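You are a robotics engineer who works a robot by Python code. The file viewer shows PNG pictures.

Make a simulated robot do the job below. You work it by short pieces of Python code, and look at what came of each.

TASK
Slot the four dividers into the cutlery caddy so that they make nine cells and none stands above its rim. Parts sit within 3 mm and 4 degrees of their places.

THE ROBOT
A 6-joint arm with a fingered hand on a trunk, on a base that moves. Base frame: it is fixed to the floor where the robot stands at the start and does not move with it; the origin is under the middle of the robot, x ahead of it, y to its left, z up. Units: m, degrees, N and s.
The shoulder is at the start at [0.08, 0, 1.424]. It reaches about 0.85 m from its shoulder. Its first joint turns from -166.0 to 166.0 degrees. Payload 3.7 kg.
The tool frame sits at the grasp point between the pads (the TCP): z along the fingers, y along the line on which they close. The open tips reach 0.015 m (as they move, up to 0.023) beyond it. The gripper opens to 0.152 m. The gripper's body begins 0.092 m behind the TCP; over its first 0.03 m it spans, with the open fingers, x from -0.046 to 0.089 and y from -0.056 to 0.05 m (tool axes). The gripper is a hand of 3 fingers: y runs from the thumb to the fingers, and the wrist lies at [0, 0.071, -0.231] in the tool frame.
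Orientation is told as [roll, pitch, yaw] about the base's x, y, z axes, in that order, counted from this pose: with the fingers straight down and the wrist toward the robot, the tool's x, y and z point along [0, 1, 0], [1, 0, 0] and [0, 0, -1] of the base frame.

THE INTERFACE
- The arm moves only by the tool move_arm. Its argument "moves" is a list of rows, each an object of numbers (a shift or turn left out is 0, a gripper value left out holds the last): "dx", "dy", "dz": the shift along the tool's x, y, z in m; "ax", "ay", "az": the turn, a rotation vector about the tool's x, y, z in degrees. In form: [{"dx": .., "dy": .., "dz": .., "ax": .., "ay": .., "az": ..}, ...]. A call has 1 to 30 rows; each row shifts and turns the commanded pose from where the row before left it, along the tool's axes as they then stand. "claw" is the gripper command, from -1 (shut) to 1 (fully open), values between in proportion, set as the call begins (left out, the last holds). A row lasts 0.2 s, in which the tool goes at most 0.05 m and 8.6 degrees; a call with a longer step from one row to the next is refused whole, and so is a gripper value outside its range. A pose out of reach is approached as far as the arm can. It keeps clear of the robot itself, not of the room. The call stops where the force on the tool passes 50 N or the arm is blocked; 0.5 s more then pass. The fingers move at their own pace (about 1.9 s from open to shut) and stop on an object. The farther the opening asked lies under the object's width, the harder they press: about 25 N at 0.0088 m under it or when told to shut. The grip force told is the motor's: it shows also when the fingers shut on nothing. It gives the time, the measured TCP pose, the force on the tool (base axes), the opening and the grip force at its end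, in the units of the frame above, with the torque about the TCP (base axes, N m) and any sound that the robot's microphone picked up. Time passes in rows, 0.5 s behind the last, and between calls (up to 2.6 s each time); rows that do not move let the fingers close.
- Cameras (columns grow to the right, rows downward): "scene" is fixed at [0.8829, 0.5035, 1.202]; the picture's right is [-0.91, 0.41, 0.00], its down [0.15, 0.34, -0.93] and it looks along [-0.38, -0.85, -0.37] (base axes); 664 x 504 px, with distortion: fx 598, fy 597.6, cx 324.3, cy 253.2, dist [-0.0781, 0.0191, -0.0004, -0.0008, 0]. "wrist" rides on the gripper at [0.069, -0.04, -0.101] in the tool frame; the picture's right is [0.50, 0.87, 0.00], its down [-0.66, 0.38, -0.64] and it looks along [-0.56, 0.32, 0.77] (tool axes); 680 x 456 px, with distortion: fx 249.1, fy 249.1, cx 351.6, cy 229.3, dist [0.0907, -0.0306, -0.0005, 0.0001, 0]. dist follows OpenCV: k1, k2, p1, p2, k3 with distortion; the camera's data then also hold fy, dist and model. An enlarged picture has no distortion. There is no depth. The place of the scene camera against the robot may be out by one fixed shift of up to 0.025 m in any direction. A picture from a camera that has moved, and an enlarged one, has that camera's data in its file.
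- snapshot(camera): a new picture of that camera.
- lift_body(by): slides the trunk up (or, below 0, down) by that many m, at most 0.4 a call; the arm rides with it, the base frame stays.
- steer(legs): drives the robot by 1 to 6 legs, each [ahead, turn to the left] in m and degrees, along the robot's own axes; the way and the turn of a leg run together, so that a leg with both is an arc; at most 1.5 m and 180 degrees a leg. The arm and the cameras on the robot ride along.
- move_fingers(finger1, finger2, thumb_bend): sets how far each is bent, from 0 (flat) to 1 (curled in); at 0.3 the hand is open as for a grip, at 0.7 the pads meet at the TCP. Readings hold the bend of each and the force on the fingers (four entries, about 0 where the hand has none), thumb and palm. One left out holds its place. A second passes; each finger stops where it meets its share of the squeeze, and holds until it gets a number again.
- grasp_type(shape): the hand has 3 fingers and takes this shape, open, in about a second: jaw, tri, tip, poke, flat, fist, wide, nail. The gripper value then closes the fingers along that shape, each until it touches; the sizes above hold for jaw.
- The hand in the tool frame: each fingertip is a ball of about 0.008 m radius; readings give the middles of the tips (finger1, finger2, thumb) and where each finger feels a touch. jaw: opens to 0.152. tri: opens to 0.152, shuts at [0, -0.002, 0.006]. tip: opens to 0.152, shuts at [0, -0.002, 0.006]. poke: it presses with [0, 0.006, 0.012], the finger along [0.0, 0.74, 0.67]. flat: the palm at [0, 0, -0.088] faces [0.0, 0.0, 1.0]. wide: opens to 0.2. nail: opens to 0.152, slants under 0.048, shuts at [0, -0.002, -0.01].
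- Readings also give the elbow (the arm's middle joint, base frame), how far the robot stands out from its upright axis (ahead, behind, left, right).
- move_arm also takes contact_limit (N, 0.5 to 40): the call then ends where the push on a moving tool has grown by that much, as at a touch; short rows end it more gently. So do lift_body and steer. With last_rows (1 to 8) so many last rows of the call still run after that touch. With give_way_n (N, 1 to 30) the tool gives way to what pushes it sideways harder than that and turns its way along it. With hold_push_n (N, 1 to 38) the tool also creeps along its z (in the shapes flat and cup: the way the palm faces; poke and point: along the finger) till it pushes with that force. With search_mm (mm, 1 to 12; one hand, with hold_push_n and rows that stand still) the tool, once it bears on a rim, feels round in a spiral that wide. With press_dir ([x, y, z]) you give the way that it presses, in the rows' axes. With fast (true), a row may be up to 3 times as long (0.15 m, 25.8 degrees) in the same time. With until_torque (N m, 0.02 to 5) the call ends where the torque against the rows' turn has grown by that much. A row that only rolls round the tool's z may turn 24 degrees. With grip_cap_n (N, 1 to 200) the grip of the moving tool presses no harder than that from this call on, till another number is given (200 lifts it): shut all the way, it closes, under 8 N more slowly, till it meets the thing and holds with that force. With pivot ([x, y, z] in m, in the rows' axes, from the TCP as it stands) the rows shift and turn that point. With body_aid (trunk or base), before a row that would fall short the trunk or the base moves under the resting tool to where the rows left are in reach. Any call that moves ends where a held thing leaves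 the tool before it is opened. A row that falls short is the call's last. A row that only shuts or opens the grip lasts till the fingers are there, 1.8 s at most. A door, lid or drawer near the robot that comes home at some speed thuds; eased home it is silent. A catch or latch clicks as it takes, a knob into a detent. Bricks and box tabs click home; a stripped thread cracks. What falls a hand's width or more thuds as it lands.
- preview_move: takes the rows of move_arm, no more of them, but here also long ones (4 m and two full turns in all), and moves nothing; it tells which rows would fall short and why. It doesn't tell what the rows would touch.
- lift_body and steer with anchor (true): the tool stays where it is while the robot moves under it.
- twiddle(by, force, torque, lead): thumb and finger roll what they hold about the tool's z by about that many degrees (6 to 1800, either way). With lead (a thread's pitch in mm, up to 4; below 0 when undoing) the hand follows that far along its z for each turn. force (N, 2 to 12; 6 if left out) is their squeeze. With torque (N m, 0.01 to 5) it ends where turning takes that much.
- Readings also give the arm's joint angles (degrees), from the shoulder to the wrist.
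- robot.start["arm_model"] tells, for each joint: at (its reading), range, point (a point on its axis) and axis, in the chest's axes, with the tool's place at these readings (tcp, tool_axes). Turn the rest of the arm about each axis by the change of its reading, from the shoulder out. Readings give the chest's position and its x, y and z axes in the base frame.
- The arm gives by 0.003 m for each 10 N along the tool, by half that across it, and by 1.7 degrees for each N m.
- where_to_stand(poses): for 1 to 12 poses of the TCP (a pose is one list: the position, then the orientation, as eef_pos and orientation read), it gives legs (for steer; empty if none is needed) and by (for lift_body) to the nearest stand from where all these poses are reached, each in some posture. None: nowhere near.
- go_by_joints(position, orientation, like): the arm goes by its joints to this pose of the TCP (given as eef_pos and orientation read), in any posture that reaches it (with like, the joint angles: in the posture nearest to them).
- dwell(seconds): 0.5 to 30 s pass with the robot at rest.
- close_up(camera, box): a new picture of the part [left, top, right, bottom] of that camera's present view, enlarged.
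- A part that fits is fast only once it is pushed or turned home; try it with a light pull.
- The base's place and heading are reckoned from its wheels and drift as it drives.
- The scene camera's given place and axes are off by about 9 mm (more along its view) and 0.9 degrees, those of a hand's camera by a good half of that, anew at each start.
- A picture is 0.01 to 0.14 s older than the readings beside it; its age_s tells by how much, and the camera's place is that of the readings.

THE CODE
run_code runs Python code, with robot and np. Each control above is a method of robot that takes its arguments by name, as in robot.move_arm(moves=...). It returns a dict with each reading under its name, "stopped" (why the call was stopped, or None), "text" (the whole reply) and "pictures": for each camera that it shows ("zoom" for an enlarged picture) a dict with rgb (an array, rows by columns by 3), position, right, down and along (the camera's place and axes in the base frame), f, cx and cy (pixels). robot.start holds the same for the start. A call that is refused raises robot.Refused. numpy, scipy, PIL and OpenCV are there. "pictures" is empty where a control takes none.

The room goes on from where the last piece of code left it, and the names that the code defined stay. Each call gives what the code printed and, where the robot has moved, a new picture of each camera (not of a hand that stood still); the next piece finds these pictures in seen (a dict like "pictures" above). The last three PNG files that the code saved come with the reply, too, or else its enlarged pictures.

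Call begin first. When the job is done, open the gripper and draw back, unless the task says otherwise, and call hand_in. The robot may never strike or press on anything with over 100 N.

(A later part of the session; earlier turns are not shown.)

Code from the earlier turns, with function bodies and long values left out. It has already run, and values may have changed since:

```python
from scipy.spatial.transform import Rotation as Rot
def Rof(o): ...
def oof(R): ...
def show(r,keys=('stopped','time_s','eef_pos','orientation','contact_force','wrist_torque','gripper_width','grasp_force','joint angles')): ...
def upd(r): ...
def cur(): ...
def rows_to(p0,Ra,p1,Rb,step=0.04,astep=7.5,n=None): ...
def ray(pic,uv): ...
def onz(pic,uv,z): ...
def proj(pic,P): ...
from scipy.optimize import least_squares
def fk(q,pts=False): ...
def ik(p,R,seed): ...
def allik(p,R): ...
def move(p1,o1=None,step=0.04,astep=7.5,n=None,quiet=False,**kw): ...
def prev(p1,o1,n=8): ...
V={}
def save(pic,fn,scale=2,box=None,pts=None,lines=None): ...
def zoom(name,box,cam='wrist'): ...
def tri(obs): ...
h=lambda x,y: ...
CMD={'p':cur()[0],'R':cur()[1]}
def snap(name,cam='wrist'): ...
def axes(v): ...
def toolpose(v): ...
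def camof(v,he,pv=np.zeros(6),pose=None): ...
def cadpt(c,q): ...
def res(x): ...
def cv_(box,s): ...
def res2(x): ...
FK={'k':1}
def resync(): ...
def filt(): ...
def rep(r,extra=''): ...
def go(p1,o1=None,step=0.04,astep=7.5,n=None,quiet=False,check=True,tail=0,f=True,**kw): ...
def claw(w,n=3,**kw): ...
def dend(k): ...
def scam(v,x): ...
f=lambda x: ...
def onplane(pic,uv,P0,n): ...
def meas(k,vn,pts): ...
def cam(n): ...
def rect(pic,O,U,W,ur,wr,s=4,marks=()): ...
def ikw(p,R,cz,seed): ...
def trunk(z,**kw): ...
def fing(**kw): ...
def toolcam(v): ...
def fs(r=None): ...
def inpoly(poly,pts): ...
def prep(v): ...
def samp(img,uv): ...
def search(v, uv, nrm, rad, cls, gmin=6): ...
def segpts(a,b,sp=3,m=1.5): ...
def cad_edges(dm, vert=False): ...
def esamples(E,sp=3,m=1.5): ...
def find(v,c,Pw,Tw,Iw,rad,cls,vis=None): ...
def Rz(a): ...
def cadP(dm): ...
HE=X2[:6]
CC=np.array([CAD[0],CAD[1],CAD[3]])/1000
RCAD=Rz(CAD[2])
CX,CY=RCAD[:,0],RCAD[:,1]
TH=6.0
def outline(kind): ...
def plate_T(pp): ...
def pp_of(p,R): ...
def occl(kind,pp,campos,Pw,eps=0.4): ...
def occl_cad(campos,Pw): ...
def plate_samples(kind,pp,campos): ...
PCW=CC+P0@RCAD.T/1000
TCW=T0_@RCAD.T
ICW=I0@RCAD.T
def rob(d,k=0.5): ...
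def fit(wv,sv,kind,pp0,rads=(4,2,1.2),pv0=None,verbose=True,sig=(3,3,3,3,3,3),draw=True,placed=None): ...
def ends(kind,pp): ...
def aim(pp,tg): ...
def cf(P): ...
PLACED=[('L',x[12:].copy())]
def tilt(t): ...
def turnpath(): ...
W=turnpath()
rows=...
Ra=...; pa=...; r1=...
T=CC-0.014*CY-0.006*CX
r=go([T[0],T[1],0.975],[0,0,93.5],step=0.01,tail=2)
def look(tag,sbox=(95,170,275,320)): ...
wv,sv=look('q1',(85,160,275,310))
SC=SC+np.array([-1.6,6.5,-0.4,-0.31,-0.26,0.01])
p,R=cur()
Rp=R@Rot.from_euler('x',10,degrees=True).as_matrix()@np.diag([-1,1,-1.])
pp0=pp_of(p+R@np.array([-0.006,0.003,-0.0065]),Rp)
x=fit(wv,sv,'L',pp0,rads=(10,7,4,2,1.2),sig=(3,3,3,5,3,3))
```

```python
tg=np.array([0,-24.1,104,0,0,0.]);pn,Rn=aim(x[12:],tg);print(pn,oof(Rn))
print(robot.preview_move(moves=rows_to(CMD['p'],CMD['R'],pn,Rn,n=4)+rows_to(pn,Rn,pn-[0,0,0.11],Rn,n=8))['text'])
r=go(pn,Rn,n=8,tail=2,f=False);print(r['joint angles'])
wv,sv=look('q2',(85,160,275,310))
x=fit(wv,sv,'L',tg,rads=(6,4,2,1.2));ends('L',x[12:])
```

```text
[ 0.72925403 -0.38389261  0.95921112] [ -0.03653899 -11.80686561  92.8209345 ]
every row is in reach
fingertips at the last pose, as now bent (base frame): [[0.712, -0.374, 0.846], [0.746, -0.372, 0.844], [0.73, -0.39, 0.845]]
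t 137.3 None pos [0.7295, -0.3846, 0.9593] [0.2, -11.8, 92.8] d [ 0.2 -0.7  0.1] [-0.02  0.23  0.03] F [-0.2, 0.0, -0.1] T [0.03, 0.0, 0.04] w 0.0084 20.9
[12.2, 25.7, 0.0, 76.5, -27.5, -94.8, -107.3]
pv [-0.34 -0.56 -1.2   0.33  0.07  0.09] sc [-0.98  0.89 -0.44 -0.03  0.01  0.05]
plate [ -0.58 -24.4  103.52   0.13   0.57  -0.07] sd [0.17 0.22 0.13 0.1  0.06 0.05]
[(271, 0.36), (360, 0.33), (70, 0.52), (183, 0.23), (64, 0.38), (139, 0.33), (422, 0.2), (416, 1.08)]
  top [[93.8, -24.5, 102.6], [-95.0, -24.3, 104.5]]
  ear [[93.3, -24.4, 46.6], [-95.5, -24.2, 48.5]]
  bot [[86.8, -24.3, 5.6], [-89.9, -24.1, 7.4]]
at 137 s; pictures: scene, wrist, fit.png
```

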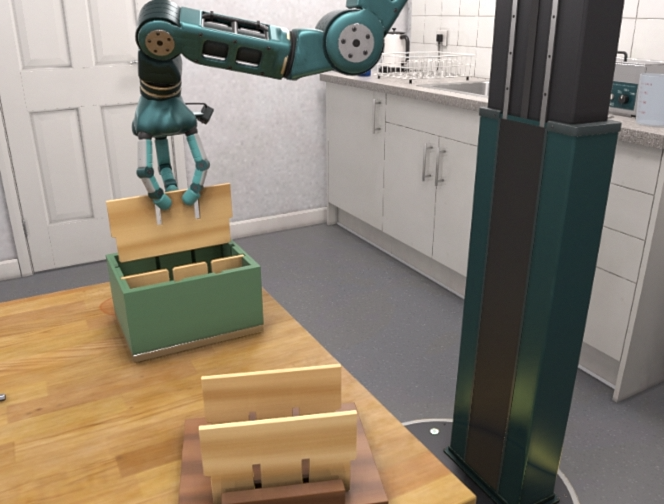

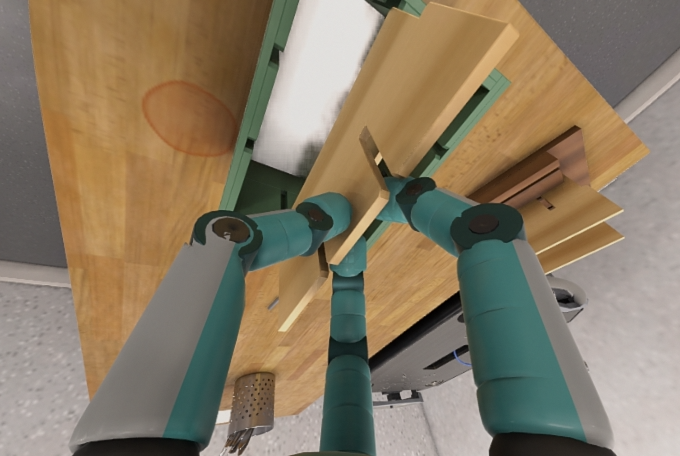

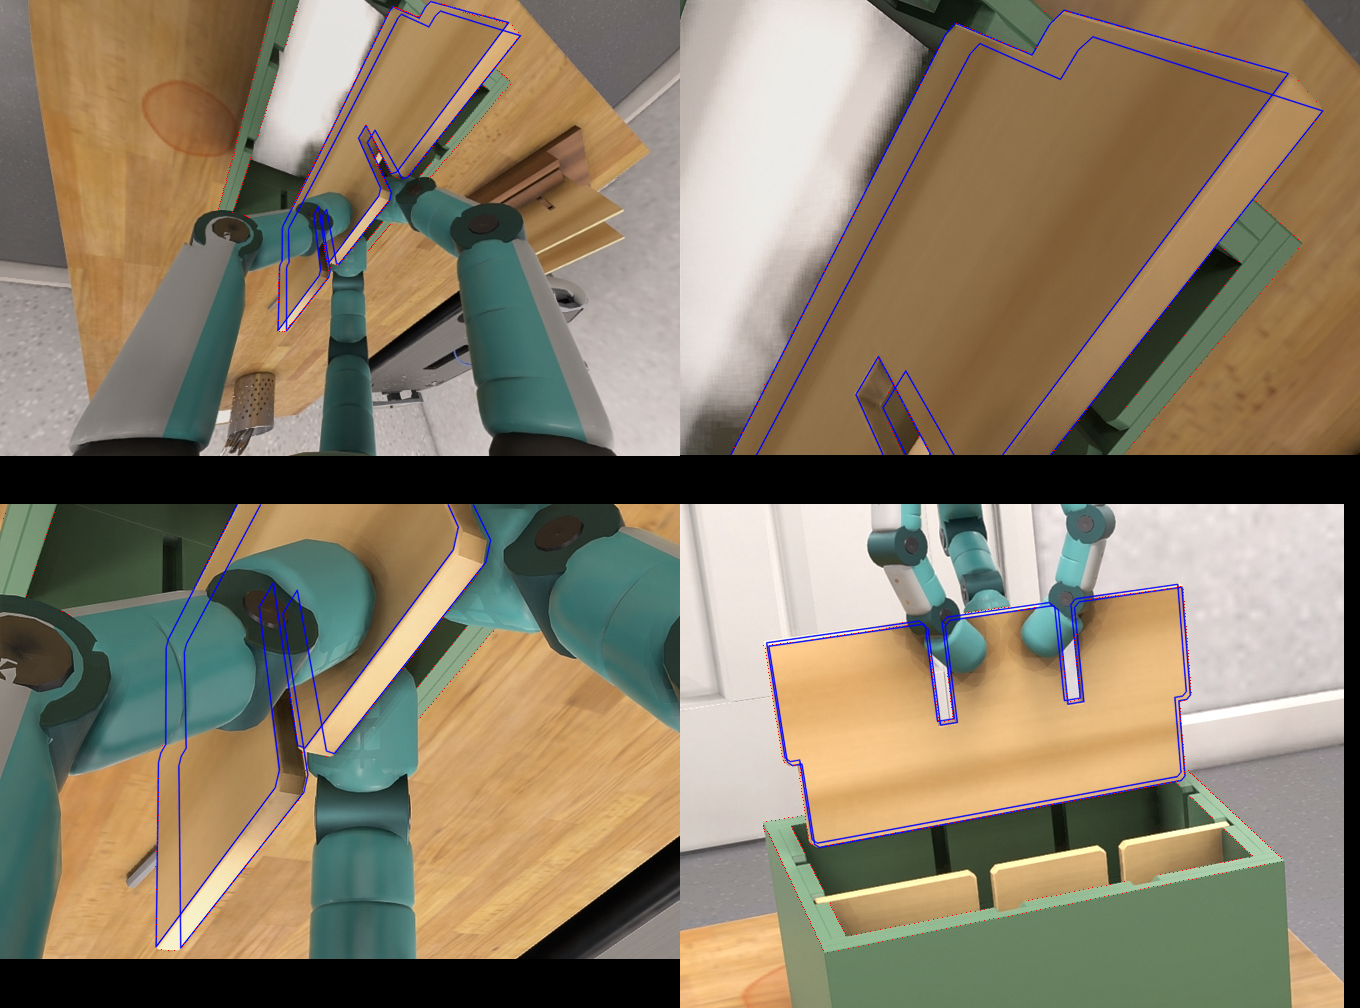

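```python
import inspect
DIM=dict(A=94.4,a=88.4,As=74.5,as_=68.5,H=97.,E=56.,h=3.85,s1=-38.,s2=21.9,sd=48.5,c=2.4)
def outline(kind):
    d=DIM;h=d['h'];c=d['c'];H=d['H'];E=d['E']
    if kind=='L':
        A,a=d['A'],d['a'];pts=[(-A,0)]
        for s in (d['s1'],d['s2']): pts+=[(s-h-c,0),(s-h,-c),(s-h,-d['sd']),(s+h,-d['sd']),(s+h,-c),(s+h+c,0)]
        pts+=[(A,0),(A,-E+2),(A-2,-E),(a,-E),(a,-H+2),(a-2,-H),(-a+2,-H),(-a,-H+2),(-a,-E),(-A+2,-E),(-A,-E+2)]
    else:
        A,a=d['As'],d['as_'];pts=[(-A,0),(A,0),(A,-E+2),(A-2,-E),(a,-E),(a,-H+2),(a-2,-H)]
        for s in (24.1,-24.1): pts+=[(s+h+c,-H),(s+h,-H+c),(s+h,-H+d['sd']+.5),(s-h,-H+d['sd']+.5),(s-h,-H+c),(s-h-c,-H)]
        pts+=[(-a+2,-H),(-a,-H+2),(-a,-E),(-A+2,-E),(-A,-E+2)]
    return np.array(pts,float)
xq2=x.copy()
sets=[('p1',[-1.79,27.29,110.76,-4.34,0.53,0.16],[]),('p2',[-0.1,23.51,103.83,-0.39,-0.39,0.08],[]),('q1',[1.43,-11.01,119.36,-11.83,0.1,0.76],PLACED),('q2',xq2[12:],PLACED)]
sol=[fit([t,t+'a',t+'b'],[t+'s'],'L',pp,rads=(3,2,1.2),verbose=False,draw=False,placed=pl) for t,pp,pl in sets]
def knots(d): 
    return ([-d['A'],-d['a'],d['s1']-d['h'],d['s1']+d['h'],d['s2']-d['h'],d['s2']+d['h'],d['a'],d['A']],[-d['H'],-d['E'],-d['sd'],0])
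keys=['A','a','H','E','h','s1','s2','sd']
for it in range(2):
    dat=[]
    for (t,_,pl),xx in zip(sets,sol):
        L=[]
        for n in (t,t+'a',t+'b',t+'s'):
            w=not n.endswith('s');c=camof(V[n],HE,xx[:6]) if w else scam(V[n],SC+xx[6:12]);pp=xx[12:]
            k=V[n]['f']/(249. if w else 598.);rr=max(1.5,1.2*k)
            oc=lambda Pw:np.any([occl(kk,q,c['position'],Pw) for kk,q in pl+[('L',pp)]],0)
            f1=find(V[n],c,PCW,TCW,ICW,rr,'green',~oc(PCW));P,T_,I=plate_samples('L',pp,c['position']);p,R=plate_T(pp);Pw=p+P@R.T/1000
            f2=find(V[n],c,Pw,T_@R.T,I@R.T,rr,'wood',~oc(Pw));L.append((n,w,f1,f2,P,k**.5))
        dat.append(L)
    k0=knots(DIM)
    def res5(z):
        d=dict(DIM);d.update(zip(keys,z[:8]));th=z[8];sc=z[9:15];k1=knots(d);o=[]
        for L,y in zip(dat,z[15:].reshape(-1,12)):
            p,R=plate_T(y[6:])
            for n,w,f1,f2,P,k in L:
                c=camof(V[n],HE,y[:6]) if w else scam(V[n],SC+sc)
                Q=np.stack([np.interp(P[:,0],k0[0],k1[0]),P[:,1]*th/TH,np.interp(P[:,2],k0[1],k1[1])],1)
                for (e,nn,ok),Pw in ((f1,PCW),(f2,p+Q@R.T/1000)):
                    o.append(rob(((proj(c,Pw[ok])-e[ok])*nn[ok]).sum(1)/k,.4)/0.8)
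            o.append(y[:6]/[1,1,1,.25,.25,.25])
        return np.r_[np.concatenate(o),sc/[3,3,3,.3,.3,.3]]
    z0=np.r_[[DIM[k] for k in keys],TH,np.mean([s_[6:12] for s_ in sol],0),np.concatenate([np.r_[s_[:6],s_[12:]] for s_ in sol])]
    s=least_squares(res5,z0,max_nfev=12);z=s.x
    DIM.update(zip(keys,z[:8]));TH=z[8];sol=[np.r_[y[:6],z[9:15],y[6:]] for y in z[15:].reshape(-1,12)]
    print(z[:15].round(2),s.cost)
for s_ in sol: print(s_[:6].round(2),s_[12:].round(2))
SC=SC+z[9:15]
```

```text
[ 95.13  89.18  97.96  56.95   3.93 -38.15  22.14  49.87   5.61  -0.64   1.25   1.01   0.03  -0.05   0.01] 315.2568595871685
[ 95.16  89.22  98.    56.97   3.93 -38.15  22.16  49.93   5.59  -0.51   1.25   1.01   0.03  -0.05   0.  ] 308.23532898652496
[ 1.2   1.03 -0.88  0.04  0.08  0.02] [ -2.84  27.16 111.34  -4.23   0.27   0.21]
[-0.53  1.12 -0.03  0.05  0.09 -0.04] [ -0.91  23.3  104.61  -0.22  -0.46   0.1 ]
[-0.05  0.23 -0.75  0.   -0.    0.  ] [  1.75 -10.19 119.85 -12.19   0.02   0.68]
[-0.71 -0.   -0.12 -0.11 -0.05  0.03] [ -0.38 -23.46 104.47  -0.41   0.4   -0.16]
at 137 s; pictures: none, as the robot has not moved
```

```python
DIM.update(As=75.15,as_=69.2)
def ends(kind,pp):
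    p,R=plate_T(pp);A,a=(DIM['A'],DIM['a']) if kind=='L' else (DIM['As'],DIM['as_'])
    for nm,q in (('top',[(A,0,0),(-A,0,0)]),('ear',[(A,0,-57),(-A,0,-57)]),('bot',[(a,0,-98),(-a,0,-98)])):
        print(' ',nm,((p+np.array(q)@R.T/1000-CC)@RCAD*1000).round(1).tolist())
pp=sol[3][12:].copy()
tg=np.array([0,-24.1,102,0,0,0.]);pn,Rn=aim(pp,tg)
go(pn,Rn,n=2,f=False)
r=go(pn-[0,0,0.041],step=0.003,contact_limit=3.0,f=False,tail=2);fs()
wv,sv=look('q3',(95,185,275,325))
x=fit(wv,sv,'L',[0,-24.1,61,0,0,0],rads=(5,3,2,1.2));ends('L',x[12:])
```

```text
t 138.0 None pos [0.7286, -0.385, 0.9578] [0.0, -12.3, 93.0] d [-1.1 -0.5  1.1] [0.05 0.44 0.03] F [0.3, -0.5, -1.2] T [0.03, -0.01, 0.0] w 0.0084 21.0
t 141.4 None pos [0.7297, -0.3846, 0.9152] [-0.1, -12.3, 93.0] d [-0.  -0.1 -0.5] [0.06 0.34 0.01] F [-1.1, -0.1, -0.4] T [-0.01, -0.01, 0.0] w 0.0084 20.8
  tips [[0.0173, 0.009, 0.0059], [-0.018, 0.0098, 0.0075], [-0.0004, -0.0068, 0.0044]] [10.3, 10.7, 0.0, 0.0, 21.0, 0.0] [[0.0177, 0.0039, 0.005], [-0.0163, 0.0039, 0.0071], [0.0006, -0.0024, 0.0055]] [0.23, 0.26, -0.66]
pv [-0.05 -0.49 -3.69  0.81  0.15 -0.05] sc [-0.17  0.73 -0.54 -0.07 -0.07 -0.01]
plate [ -0.24 -23.88  57.53   0.91   0.25  -0.14] sd [0.1  0.13 0.16 0.11 0.05 0.05]
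[(286, 0.28), (375, 0.24), (62, 0.35), (174, 0.16), (96, 0.41), (155, 0.29), (399, 0.19), (271, 0.43)]
  top [[94.9, -24.1, 57.1], [-95.4, -23.6, 57.9]]
  ear [[94.7, -23.2, 0.1], [-95.6, -22.7, 1.0]]
  bot [[88.6, -22.5, -40.8], [-89.9, -22.1, -40.1]]
at 141 s; pictures: scene, wrist, fit.png
```

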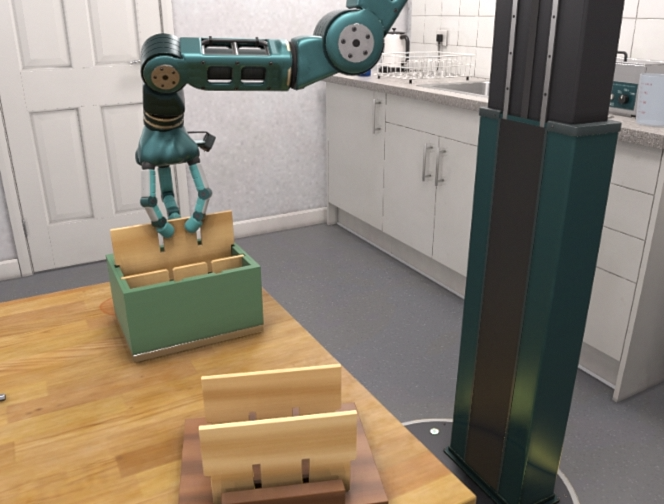

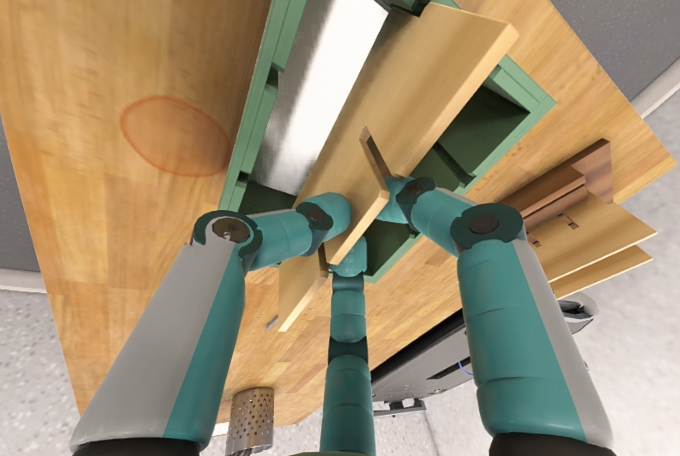

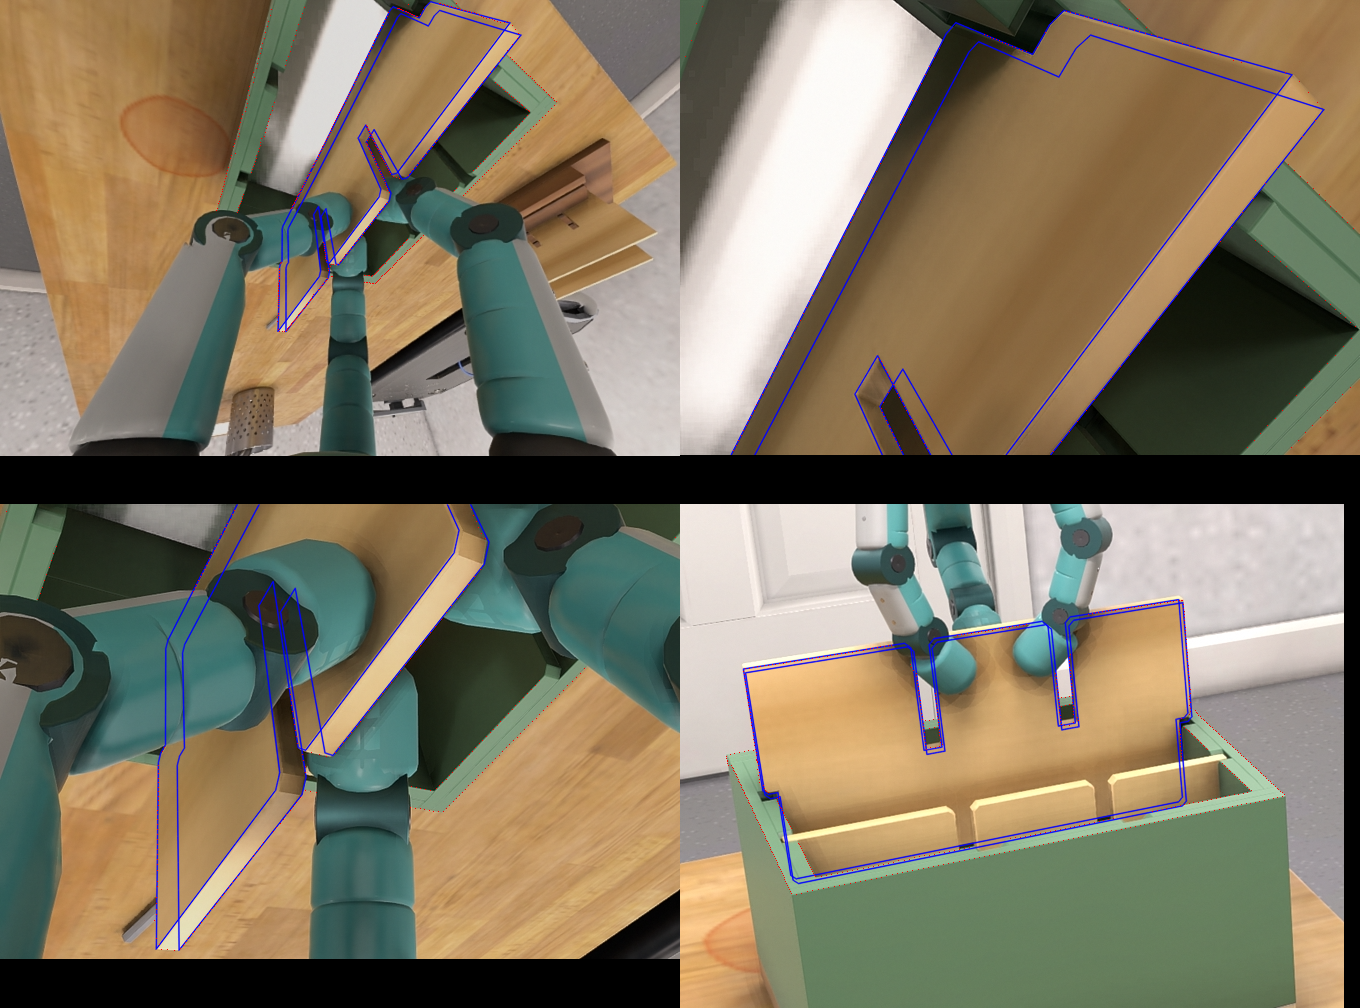

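```python
def plate_samples(kind,pp,campos):
    p,R=plate_T(pp);c=R.T@(campos-p)*1000;ol=outline(kind);sg=np.sign(c[1]);E=[];far=np.linalg.norm(c)>500
    for a,b in zip(ol,np.roll(ol,-1,0)):
        t=(b-a)/np.linalg.norm(b-a);no=np.array([-t[1],0,t[0]])
        A=np.array([a[0],0,a[1]]);B=np.array([b[0],0,b[1]]);y=np.array([0,sg*TH/2,0])
        if np.linalg.norm(b-a)<3.9: continue
        if (c-A)@no>0 and not (far and no[2]>0.7 and abs(c[1])>500): E.append((A-y,B-y,y/3))
        else: E.append((A+y,B+y,-no))
    for a,b,pr in zip(ol,np.roll(ol,-1,0),np.roll(ol,1,0)):
        t=(b-a)/np.linalg.norm(b-a);t0=(a-pr)/np.linalg.norm(a-pr);A=np.array([a[0],0,a[1]])
        f1=(c-A)@[-t[1],0,t[0]]>0;f0=(c-A)@[-t0[1],0,t0[0]]>0
        if f1!=f0 and t0[0]*t[1]-t0[1]*t[0]<0:
            i=np.array([t[0],0,t[1]]) if f1 else -np.array([t0[0],0,t0[1]])
            E.append((A-[0,2.4,0],A+[0,2.4,0],i))
    return esamples(E,1.5,1.0)
def rob(d,k=0.5): return 0.5*d/(1+(d/k)**2)**.35
x=fit(wv,sv,'L',[0,-24.1,61,0,0,0],rads=(3,2,1.2,1.0));ends('L',x[12:])
xw=fit(wv,[],'L',[0,-24.1,61,0,0,0],rads=(3,2,1.2,1.0),draw=False);ends('L',xw[12:])
```

```text
pv [-0.04  0.06 -1.89 -0.07  0.05 -0.09] sc [ 0.09  0.22  0.27  0.   -0.04 -0.02]
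plate [ -0.19 -23.25  59.34   0.04   0.21  -0.18] sd [0.16 0.2  0.21 0.15 0.09 0.08]
[(293, 0.24), (373, 0.24), (62, 0.27), (173, 0.16), (102, 0.22), (153, 0.25), (399, 0.18), (283, 0.33)]
  top [[95.0, -23.5, 59.0], [-95.3, -23.0, 59.7]]
  ear [[94.8, -23.5, 2.0], [-95.6, -22.9, 2.7]]
  bot [[88.7, -23.5, -39.0], [-89.8, -22.9, -38.3]]
pv [-0.13  0.05 -1.76 -0.12  0.02 -0.13] sc [-0. -0. -0.  0. -0. -0.]
plate [ -0.29 -23.29  59.54   0.     0.18  -0.22] sd [0.23 0.21 0.33 0.18 0.12 0.1 ]
[(293, 0.26), (371, 0.25), (63, 0.35), (172, 0.16), (102, 0.22), (153, 0.22)]
  top [[94.9, -23.7, 59.2], [-95.4, -22.9, 59.8]]
  ear [[94.7, -23.6, 2.2], [-95.6, -22.9, 2.8]]
  bot [[88.6, -23.6, -38.7], [-89.8, -22.9, -38.2]]
at 141 s; pictures: fit.png
```

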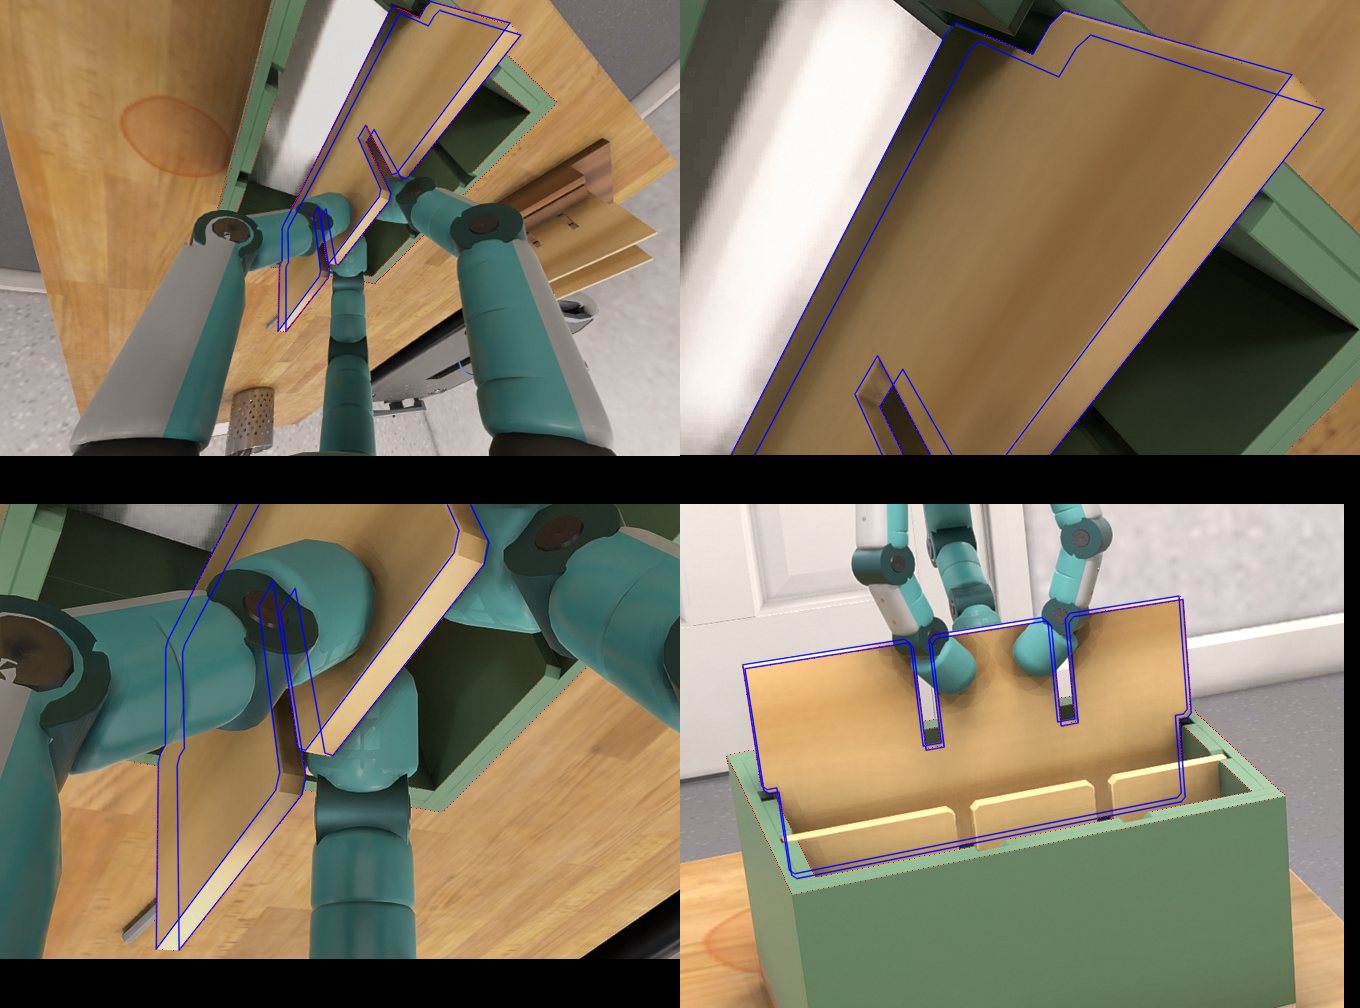

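```python
tg=np.array([0.1,-23.95,59.3,0,0,0.]);pn,Rn=aim(x[12:],tg)
go(pn,Rn,n=2,f=False,tail=1)
r=go(pn-[0,0,0.010],step=0.001,contact_limit=3.0,f=False,tail=2);fs()
wv,sv=look('q4',(95,185,275,325))
x=fit(wv,sv,'L',[0,-24.1,49.5,0,0,0],rads=(4,3,2,1.2));ends('L',x[12:])
```

```text
t 142.1 None pos [0.7305, -0.3846, 0.9147] [-0.6, -11.9, 93.1] d [ 0.4  0.6 -0.9] [-0.29  0.04 -0.18] F [-0.5, -0.4, 0.2] T [0.04, -0.02, 0.0] w 0.0084 20.7
t 144.7 None pos [0.7306, -0.384, 0.9055] [-0.6, -11.9, 93.1] d [ 0.5  1.2 -0.1] [-0.29  0.04 -0.18] F [-0.2, -0.2, -1.2] T [0.0, -0.02, 0.01] w 0.0084 20.8
  tips [[0.0173, 0.009, 0.0059], [-0.018, 0.0098, 0.0075], [-0.0004, -0.0068, 0.0044]] [10.2, 10.7, 0.1, 0.1, 21.0, 0.1] [[0.016, 0.004, 0.0054], [-0.0167, 0.0032, 0.007], [-0.0001, -0.0022, 0.0047]] [-0.11, 0.16, -0.65]
pv [-0.72  0.87 -1.62 -0.01  0.   -0.08] sc [-0.08  0.28 -0.05 -0.02 -0.04 -0.01]
plate [  0.83 -23.35  49.97  -0.17  -0.16  -0.17] sd [0.15 0.17 0.18 0.13 0.1  0.09]
[(300, 0.27), (367, 0.28), (41, 0.31), (159, 0.14), (114, 0.26), (149, 0.26), (400, 0.17), (256, 0.28)]
  top [[96.0, -23.6, 50.2], [-94.3, -23.1, 49.7]]
  ear [[96.2, -23.8, -6.8], [-94.2, -23.2, -7.3]]
  bot [[90.3, -23.9, -47.8], [-88.1, -23.4, -48.3]]
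at 145 s; pictures: scene, wrist, fit.png
```

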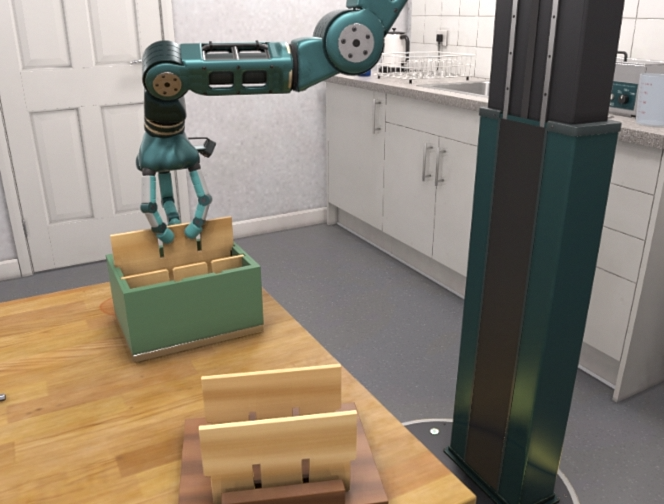

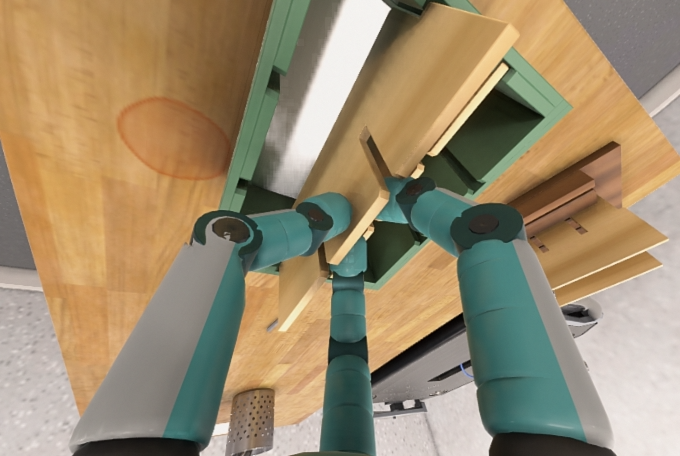

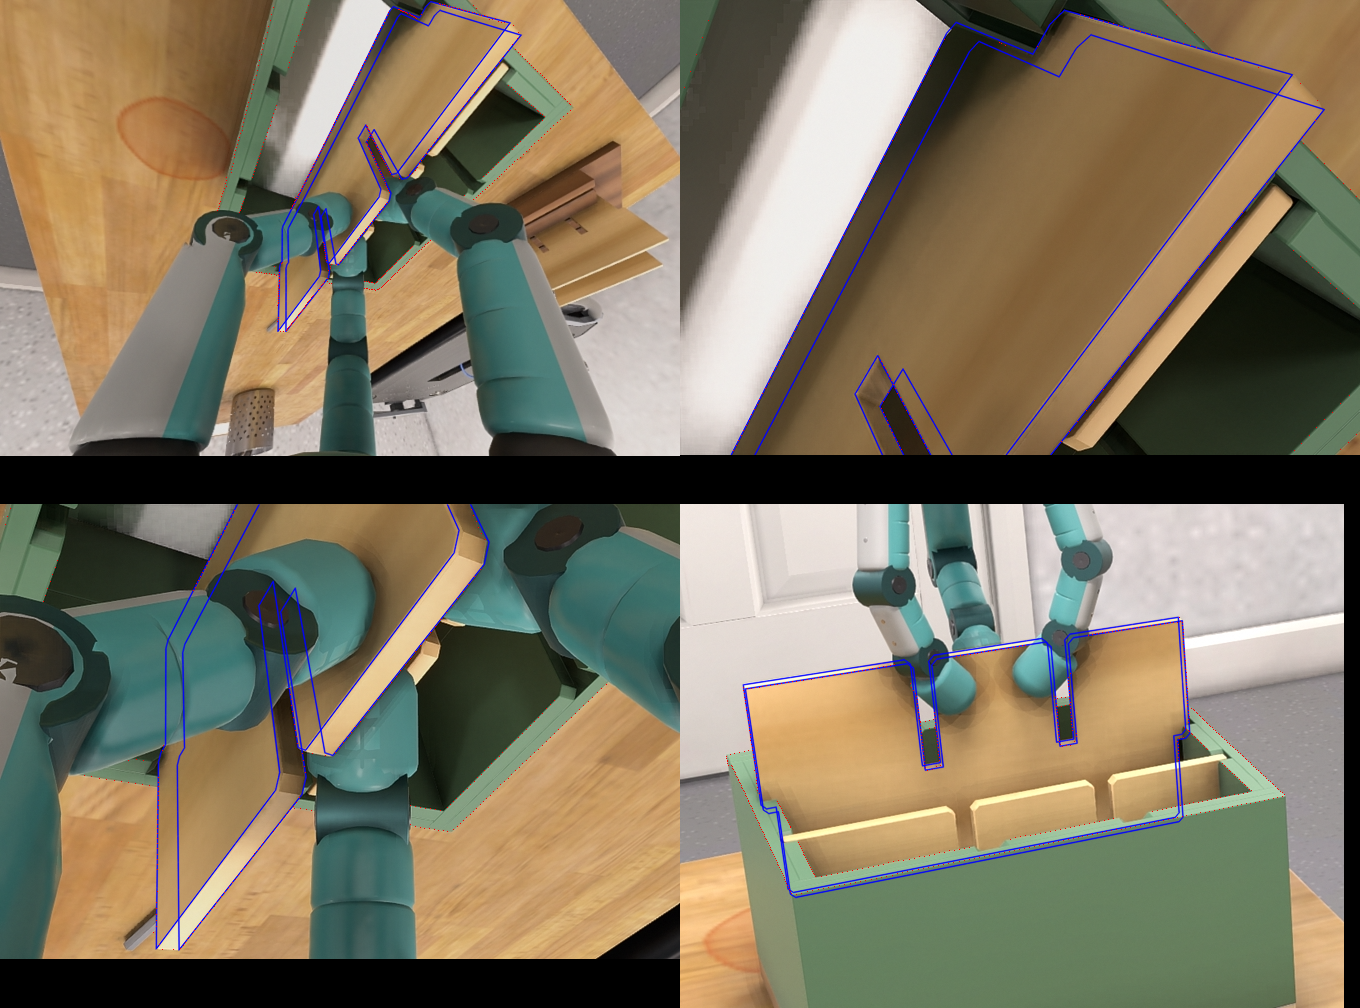

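```python
go(CMD['p']-0.0009*CX-0.0005*CY-[0,0,0.001],n=1,f=False,contact_limit=3.0)
r=go(CMD['p']-[0,0,0.03],step=0.002,contact_limit=3.0,f=False,tail=2);fs()
wv,sv=look('q5',(95,185,275,325))
x=fit(wv,sv,'L',[0,-24.1,(cur()[0][2]-0.9055)*1000+50,0,0,0],rads=(4,3,2,1.2));ends('L',x[12:])
```

```text
t 145.3 None pos [0.7296, -0.3867, 0.9043] [-0.6, -11.9, 93.1] d [ 0.4 -1.  -0.3] [-0.29  0.04 -0.18] F [-0.3, 0.8, -0.4] T [0.02, 0.01, 0.01] w 0.0084 20.7
t 149.2 None pos [0.73, -0.3848, 0.8745] [-0.6, -11.9, 93.1] d [ 0.8  0.9 -0.1] [-0.29  0.04 -0.18] F [-0.3, 0.3, -1.2] T [0.01, 0.0, 0.02] w 0.0084 21.2
  tips [[0.0173, 0.009, 0.0059], [-0.018, 0.0098, 0.0075], [-0.0004, -0.0068, 0.0044]] [10.4, 10.8, 0.0, 0.1, 21.1, 0.0] [[0.017, 0.0041, 0.0052], [-0.0164, 0.0045, 0.0067], [-0.0001, -0.0019, 0.0045]] [-0.1, -0.05, -0.86]
pv [ 0.07 -0.01 -0.99 -0.11 -0.13 -0.05] sc [ 0.31  0.05 -0.26 -0.02 -0.01 -0.03]
plate [ -0.21 -23.9   18.05  -0.13  -0.2   -0.12] sd [0.11 0.12 0.14 0.1  0.11 0.09]
[(362, 0.26), (341, 0.25), (34, 0.13), (136, 0.15), (165, 0.22), (152, 0.24), (430, 0.18), (166, 0.3)]
  top [[94.9, -24.1, 18.4], [-95.4, -23.7, 17.7]]
  ear [[95.1, -24.2, -38.6], [-95.2, -23.8, -39.3]]
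  bot [[89.4, -24.3, -79.6], [-89.1, -23.9, -80.3]]
at 149 s; pictures: scene, wrist, fit.png
```

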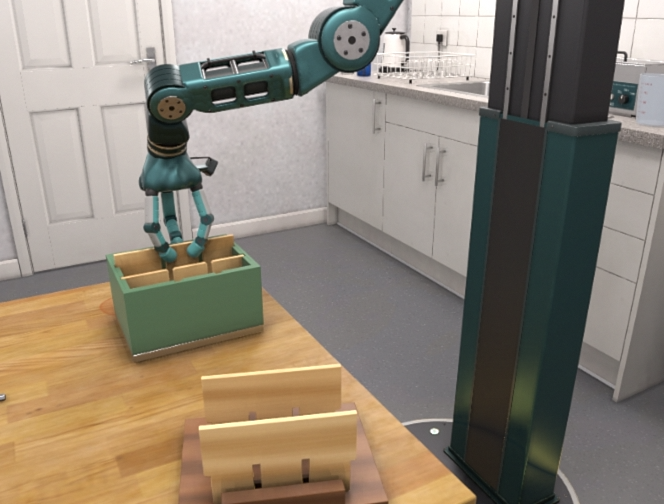

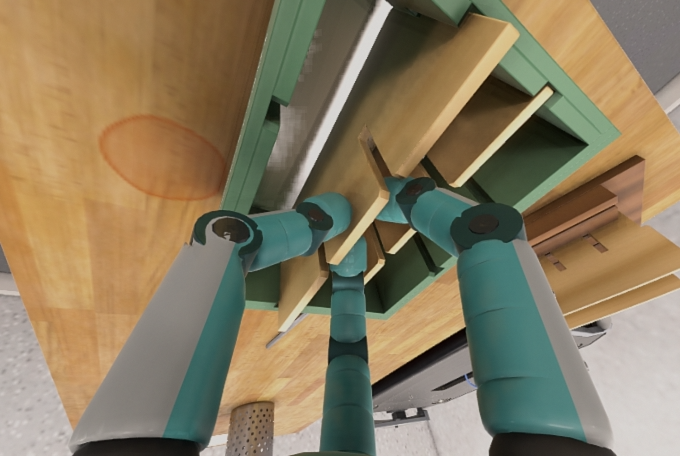

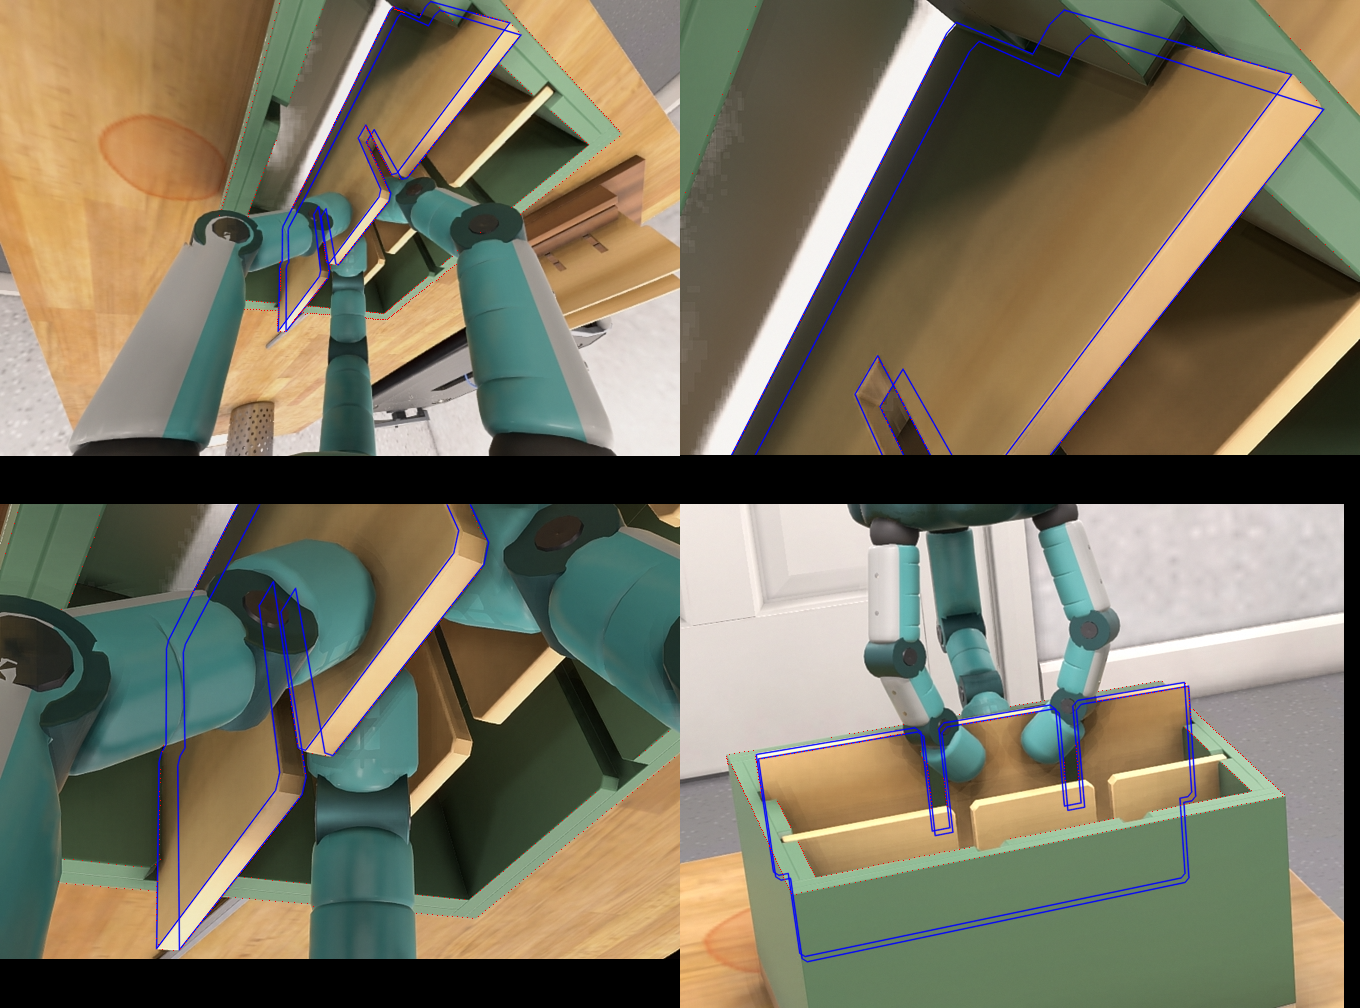

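```python
r=go(CMD['p']-[0,0,0.022],step=0.0015,contact_limit=3.0,f=False,tail=2);fs()
wv,sv=look('q6',(95,185,275,325))
x=fit(wv,sv,'L',[0,-24.1,(cur()[0][2]-0.8745)*1000+18,0,0,0],rads=(4,3,2,1.2));ends('L',x[12:])
```

```text
t 152.9 stopped in row 16: the force on the tool changed by as much as was asked; the commanded pose now lies on the row's line, as far along as the tool got pos [0.7305, -0.3853, 0.8544] [-0.6, -11.9, 93.1] d [1.3 0.4 1.8] [-0.29  0.04 -0.18] F [0.0, 0.3, 1.1] T [0.01, -0.01, 0.0] w 0.0084 21.7
  tips [[0.0173, 0.009, 0.0059], [-0.0161, 0.0092, 0.0075], [-0.0004, -0.0068, 0.0044]] [10.6, 11.5, 0.1, 0.0, 21.9, 0.1] [[0.0169, 0.0038, 0.0049], [-0.0157, 0.0036, 0.0061], [-0.0004, -0.0018, 0.0053]] None
pv [ 0.13  0.61 -1.17 -0.01 -0.05 -0.03] sc [-0.01  0.09 -0.37 -0.02  0.01  0.  ]
plate [  0.87 -24.75  -0.98  -0.25   1.2    0.81] sd [0.17 0.18 0.22 0.13 0.12 0.09]
[(364, 0.26), (314, 0.31), (13, 0.55), (121, 0.96), (95, 0.31), (152, 0.16), (557, 0.17), (95, 1.69)]
  top [[96.0, -23.4, -3.0], [-94.3, -26.1, 1.0]]
  ear [[94.8, -23.7, -60.0], [-95.4, -26.4, -56.0]]
  bot [[88.0, -24.0, -100.8], [-90.4, -26.5, -97.1]]
at 153 s; pictures: scene, wrist, fit.png
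```

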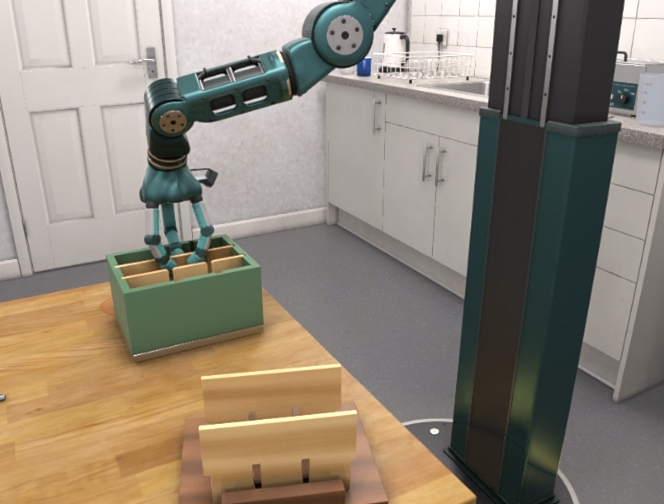

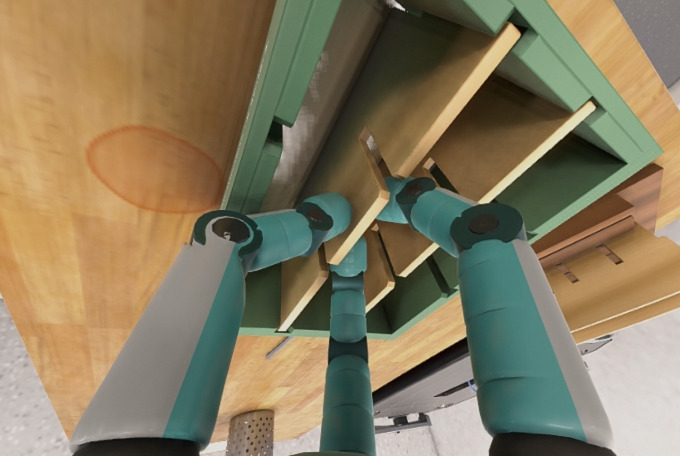

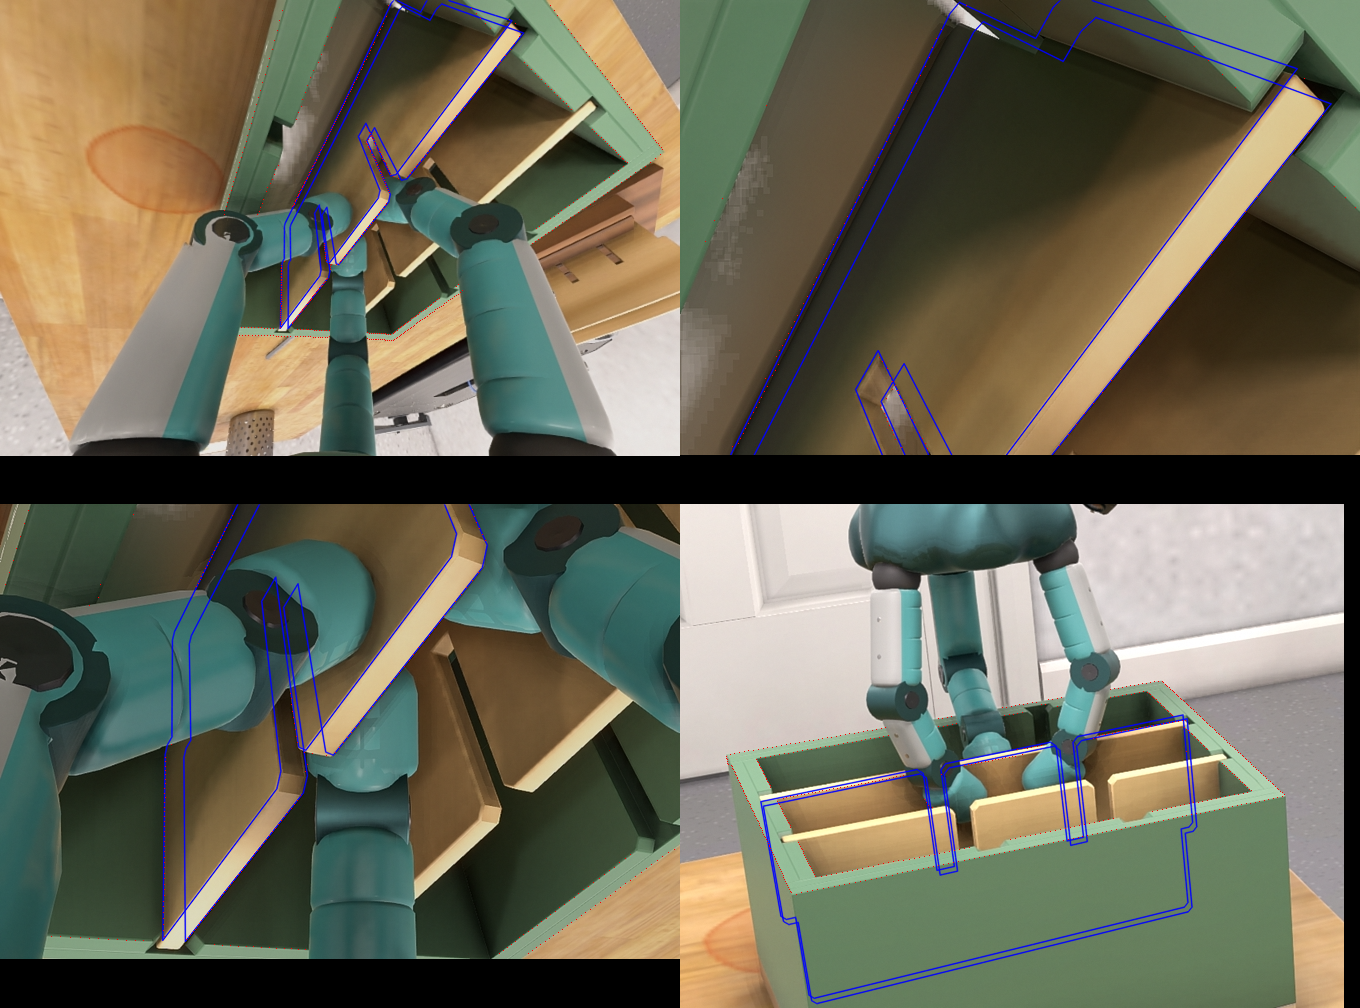

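```python
fing(finger1=0.625,finger2=0.625,thumb_bend=0.675)
r=go(CMD['p']+[0,0,0.03],step=0.003,contact_limit=3.0,f=False)
assert not r['stopped']
r=go([0.70,-0.38,0.95],[0,0,110],step=0.02)
snap('k2');zoom('k2a',[260,20,520,260]);zoom('k2s',(95,190,275,330),'scene')
x=fit(['k2','k2a'],['k2s'],'L',[0,-24,-1,0,0,0],rads=(3,2,1.2),sig=(2,2,2,.5,.5,.5));ends('L',x[12:])
P1=x[12:].copy()
x=fit(['k2','k2a'],['k2s'],'L',[0,24,-1,0,0,0],rads=(3,2,1.2),sig=(2,2,2,.5,.5,.5),placed=[('L',P1)],draw=False);ends('L',x[12:])
PLACED=[('L',x[12:].copy()),('L',P1)]
```

```text
t 154.2 None pos [0.7304, -0.3851, 0.8544] [-0.6, -11.9, 93.1]  F [-0.3, 1.5, -0.7] T [0.0, -0.01, 0.01] w 0.0153 0.6
  tips [[0.0212, 0.0118, 0.0061], [-0.0195, 0.011, 0.0079], [0.0, -0.0102, 0.004]] [0.62, 0.62, 0.67] [0.0, 0.8, 0.0, 0.1, 0.1, 0.0] [None, [-0.0184, 0.0042, 0.0064], None]
t 156.7 None pos [0.7317, -0.3874, 0.884] [-0.6, -11.9, 93.1] d [ 1.2 -2.1 -0.4] [0. 0. 0.] F [0.0, -0.3, -0.2] T [0.05, 0.0, 0.01] w 0.0181 0.0
t 158.0 None pos [0.6997, -0.3796, 0.951] [0.2, 0.1, 109.8] d [-0.3  0.4  1. ] [-0.16  0.15 -0.2 ] F [0.9, 0.2, 0.2] T [0.04, 0.01, 0.01] w 0.0181 0.0
pv [-1.51  0.85 -0.03 -0.03 -0.03  0.  ] sc [ 0.11  0.17 -0.45 -0.03 -0.   -0.01]
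plate [  0.49 -25.34   0.9    0.04   0.05   0.03] sd [0.2  0.15 0.22 0.2  0.21 0.11]
[(439, 0.17), (278, 0.21), (325, 0.26), (275, 0.15), (615, 0.19), (133, 0.3)]
  top [[95.6, -25.3, 0.8], [-94.7, -25.4, 1.0]]
  ear [[95.6, -25.3, -56.2], [-94.7, -25.3, -56.0]]
  bot [[89.6, -25.2, -97.2], [-88.8, -25.3, -97.0]]
pv [-1.48  0.82 -0.04 -0.01 -0.01  0.  ] sc [-0.24  0.21 -0.54 -0.04 -0.01  0.01]
plate [-0.79 22.4   0.86  0.21  0.   -0.07] sd [0.18 0.15 0.15 0.21 0.13 0.12]
[(440, 0.17), (215, 0.12), (324, 0.27), (235, 0.06), (615, 0.17), (162, 0.15)]
  top [[94.4, 22.3, 0.9], [-95.9, 22.5, 0.9]]
  ear [[94.4, 22.5, -56.1], [-95.9, 22.7, -56.1]]
  bot [[88.4, 22.6, -97.1], [-90.0, 22.9, -97.1]]
at 158 s; pictures: scene, wrist, fit.png
```

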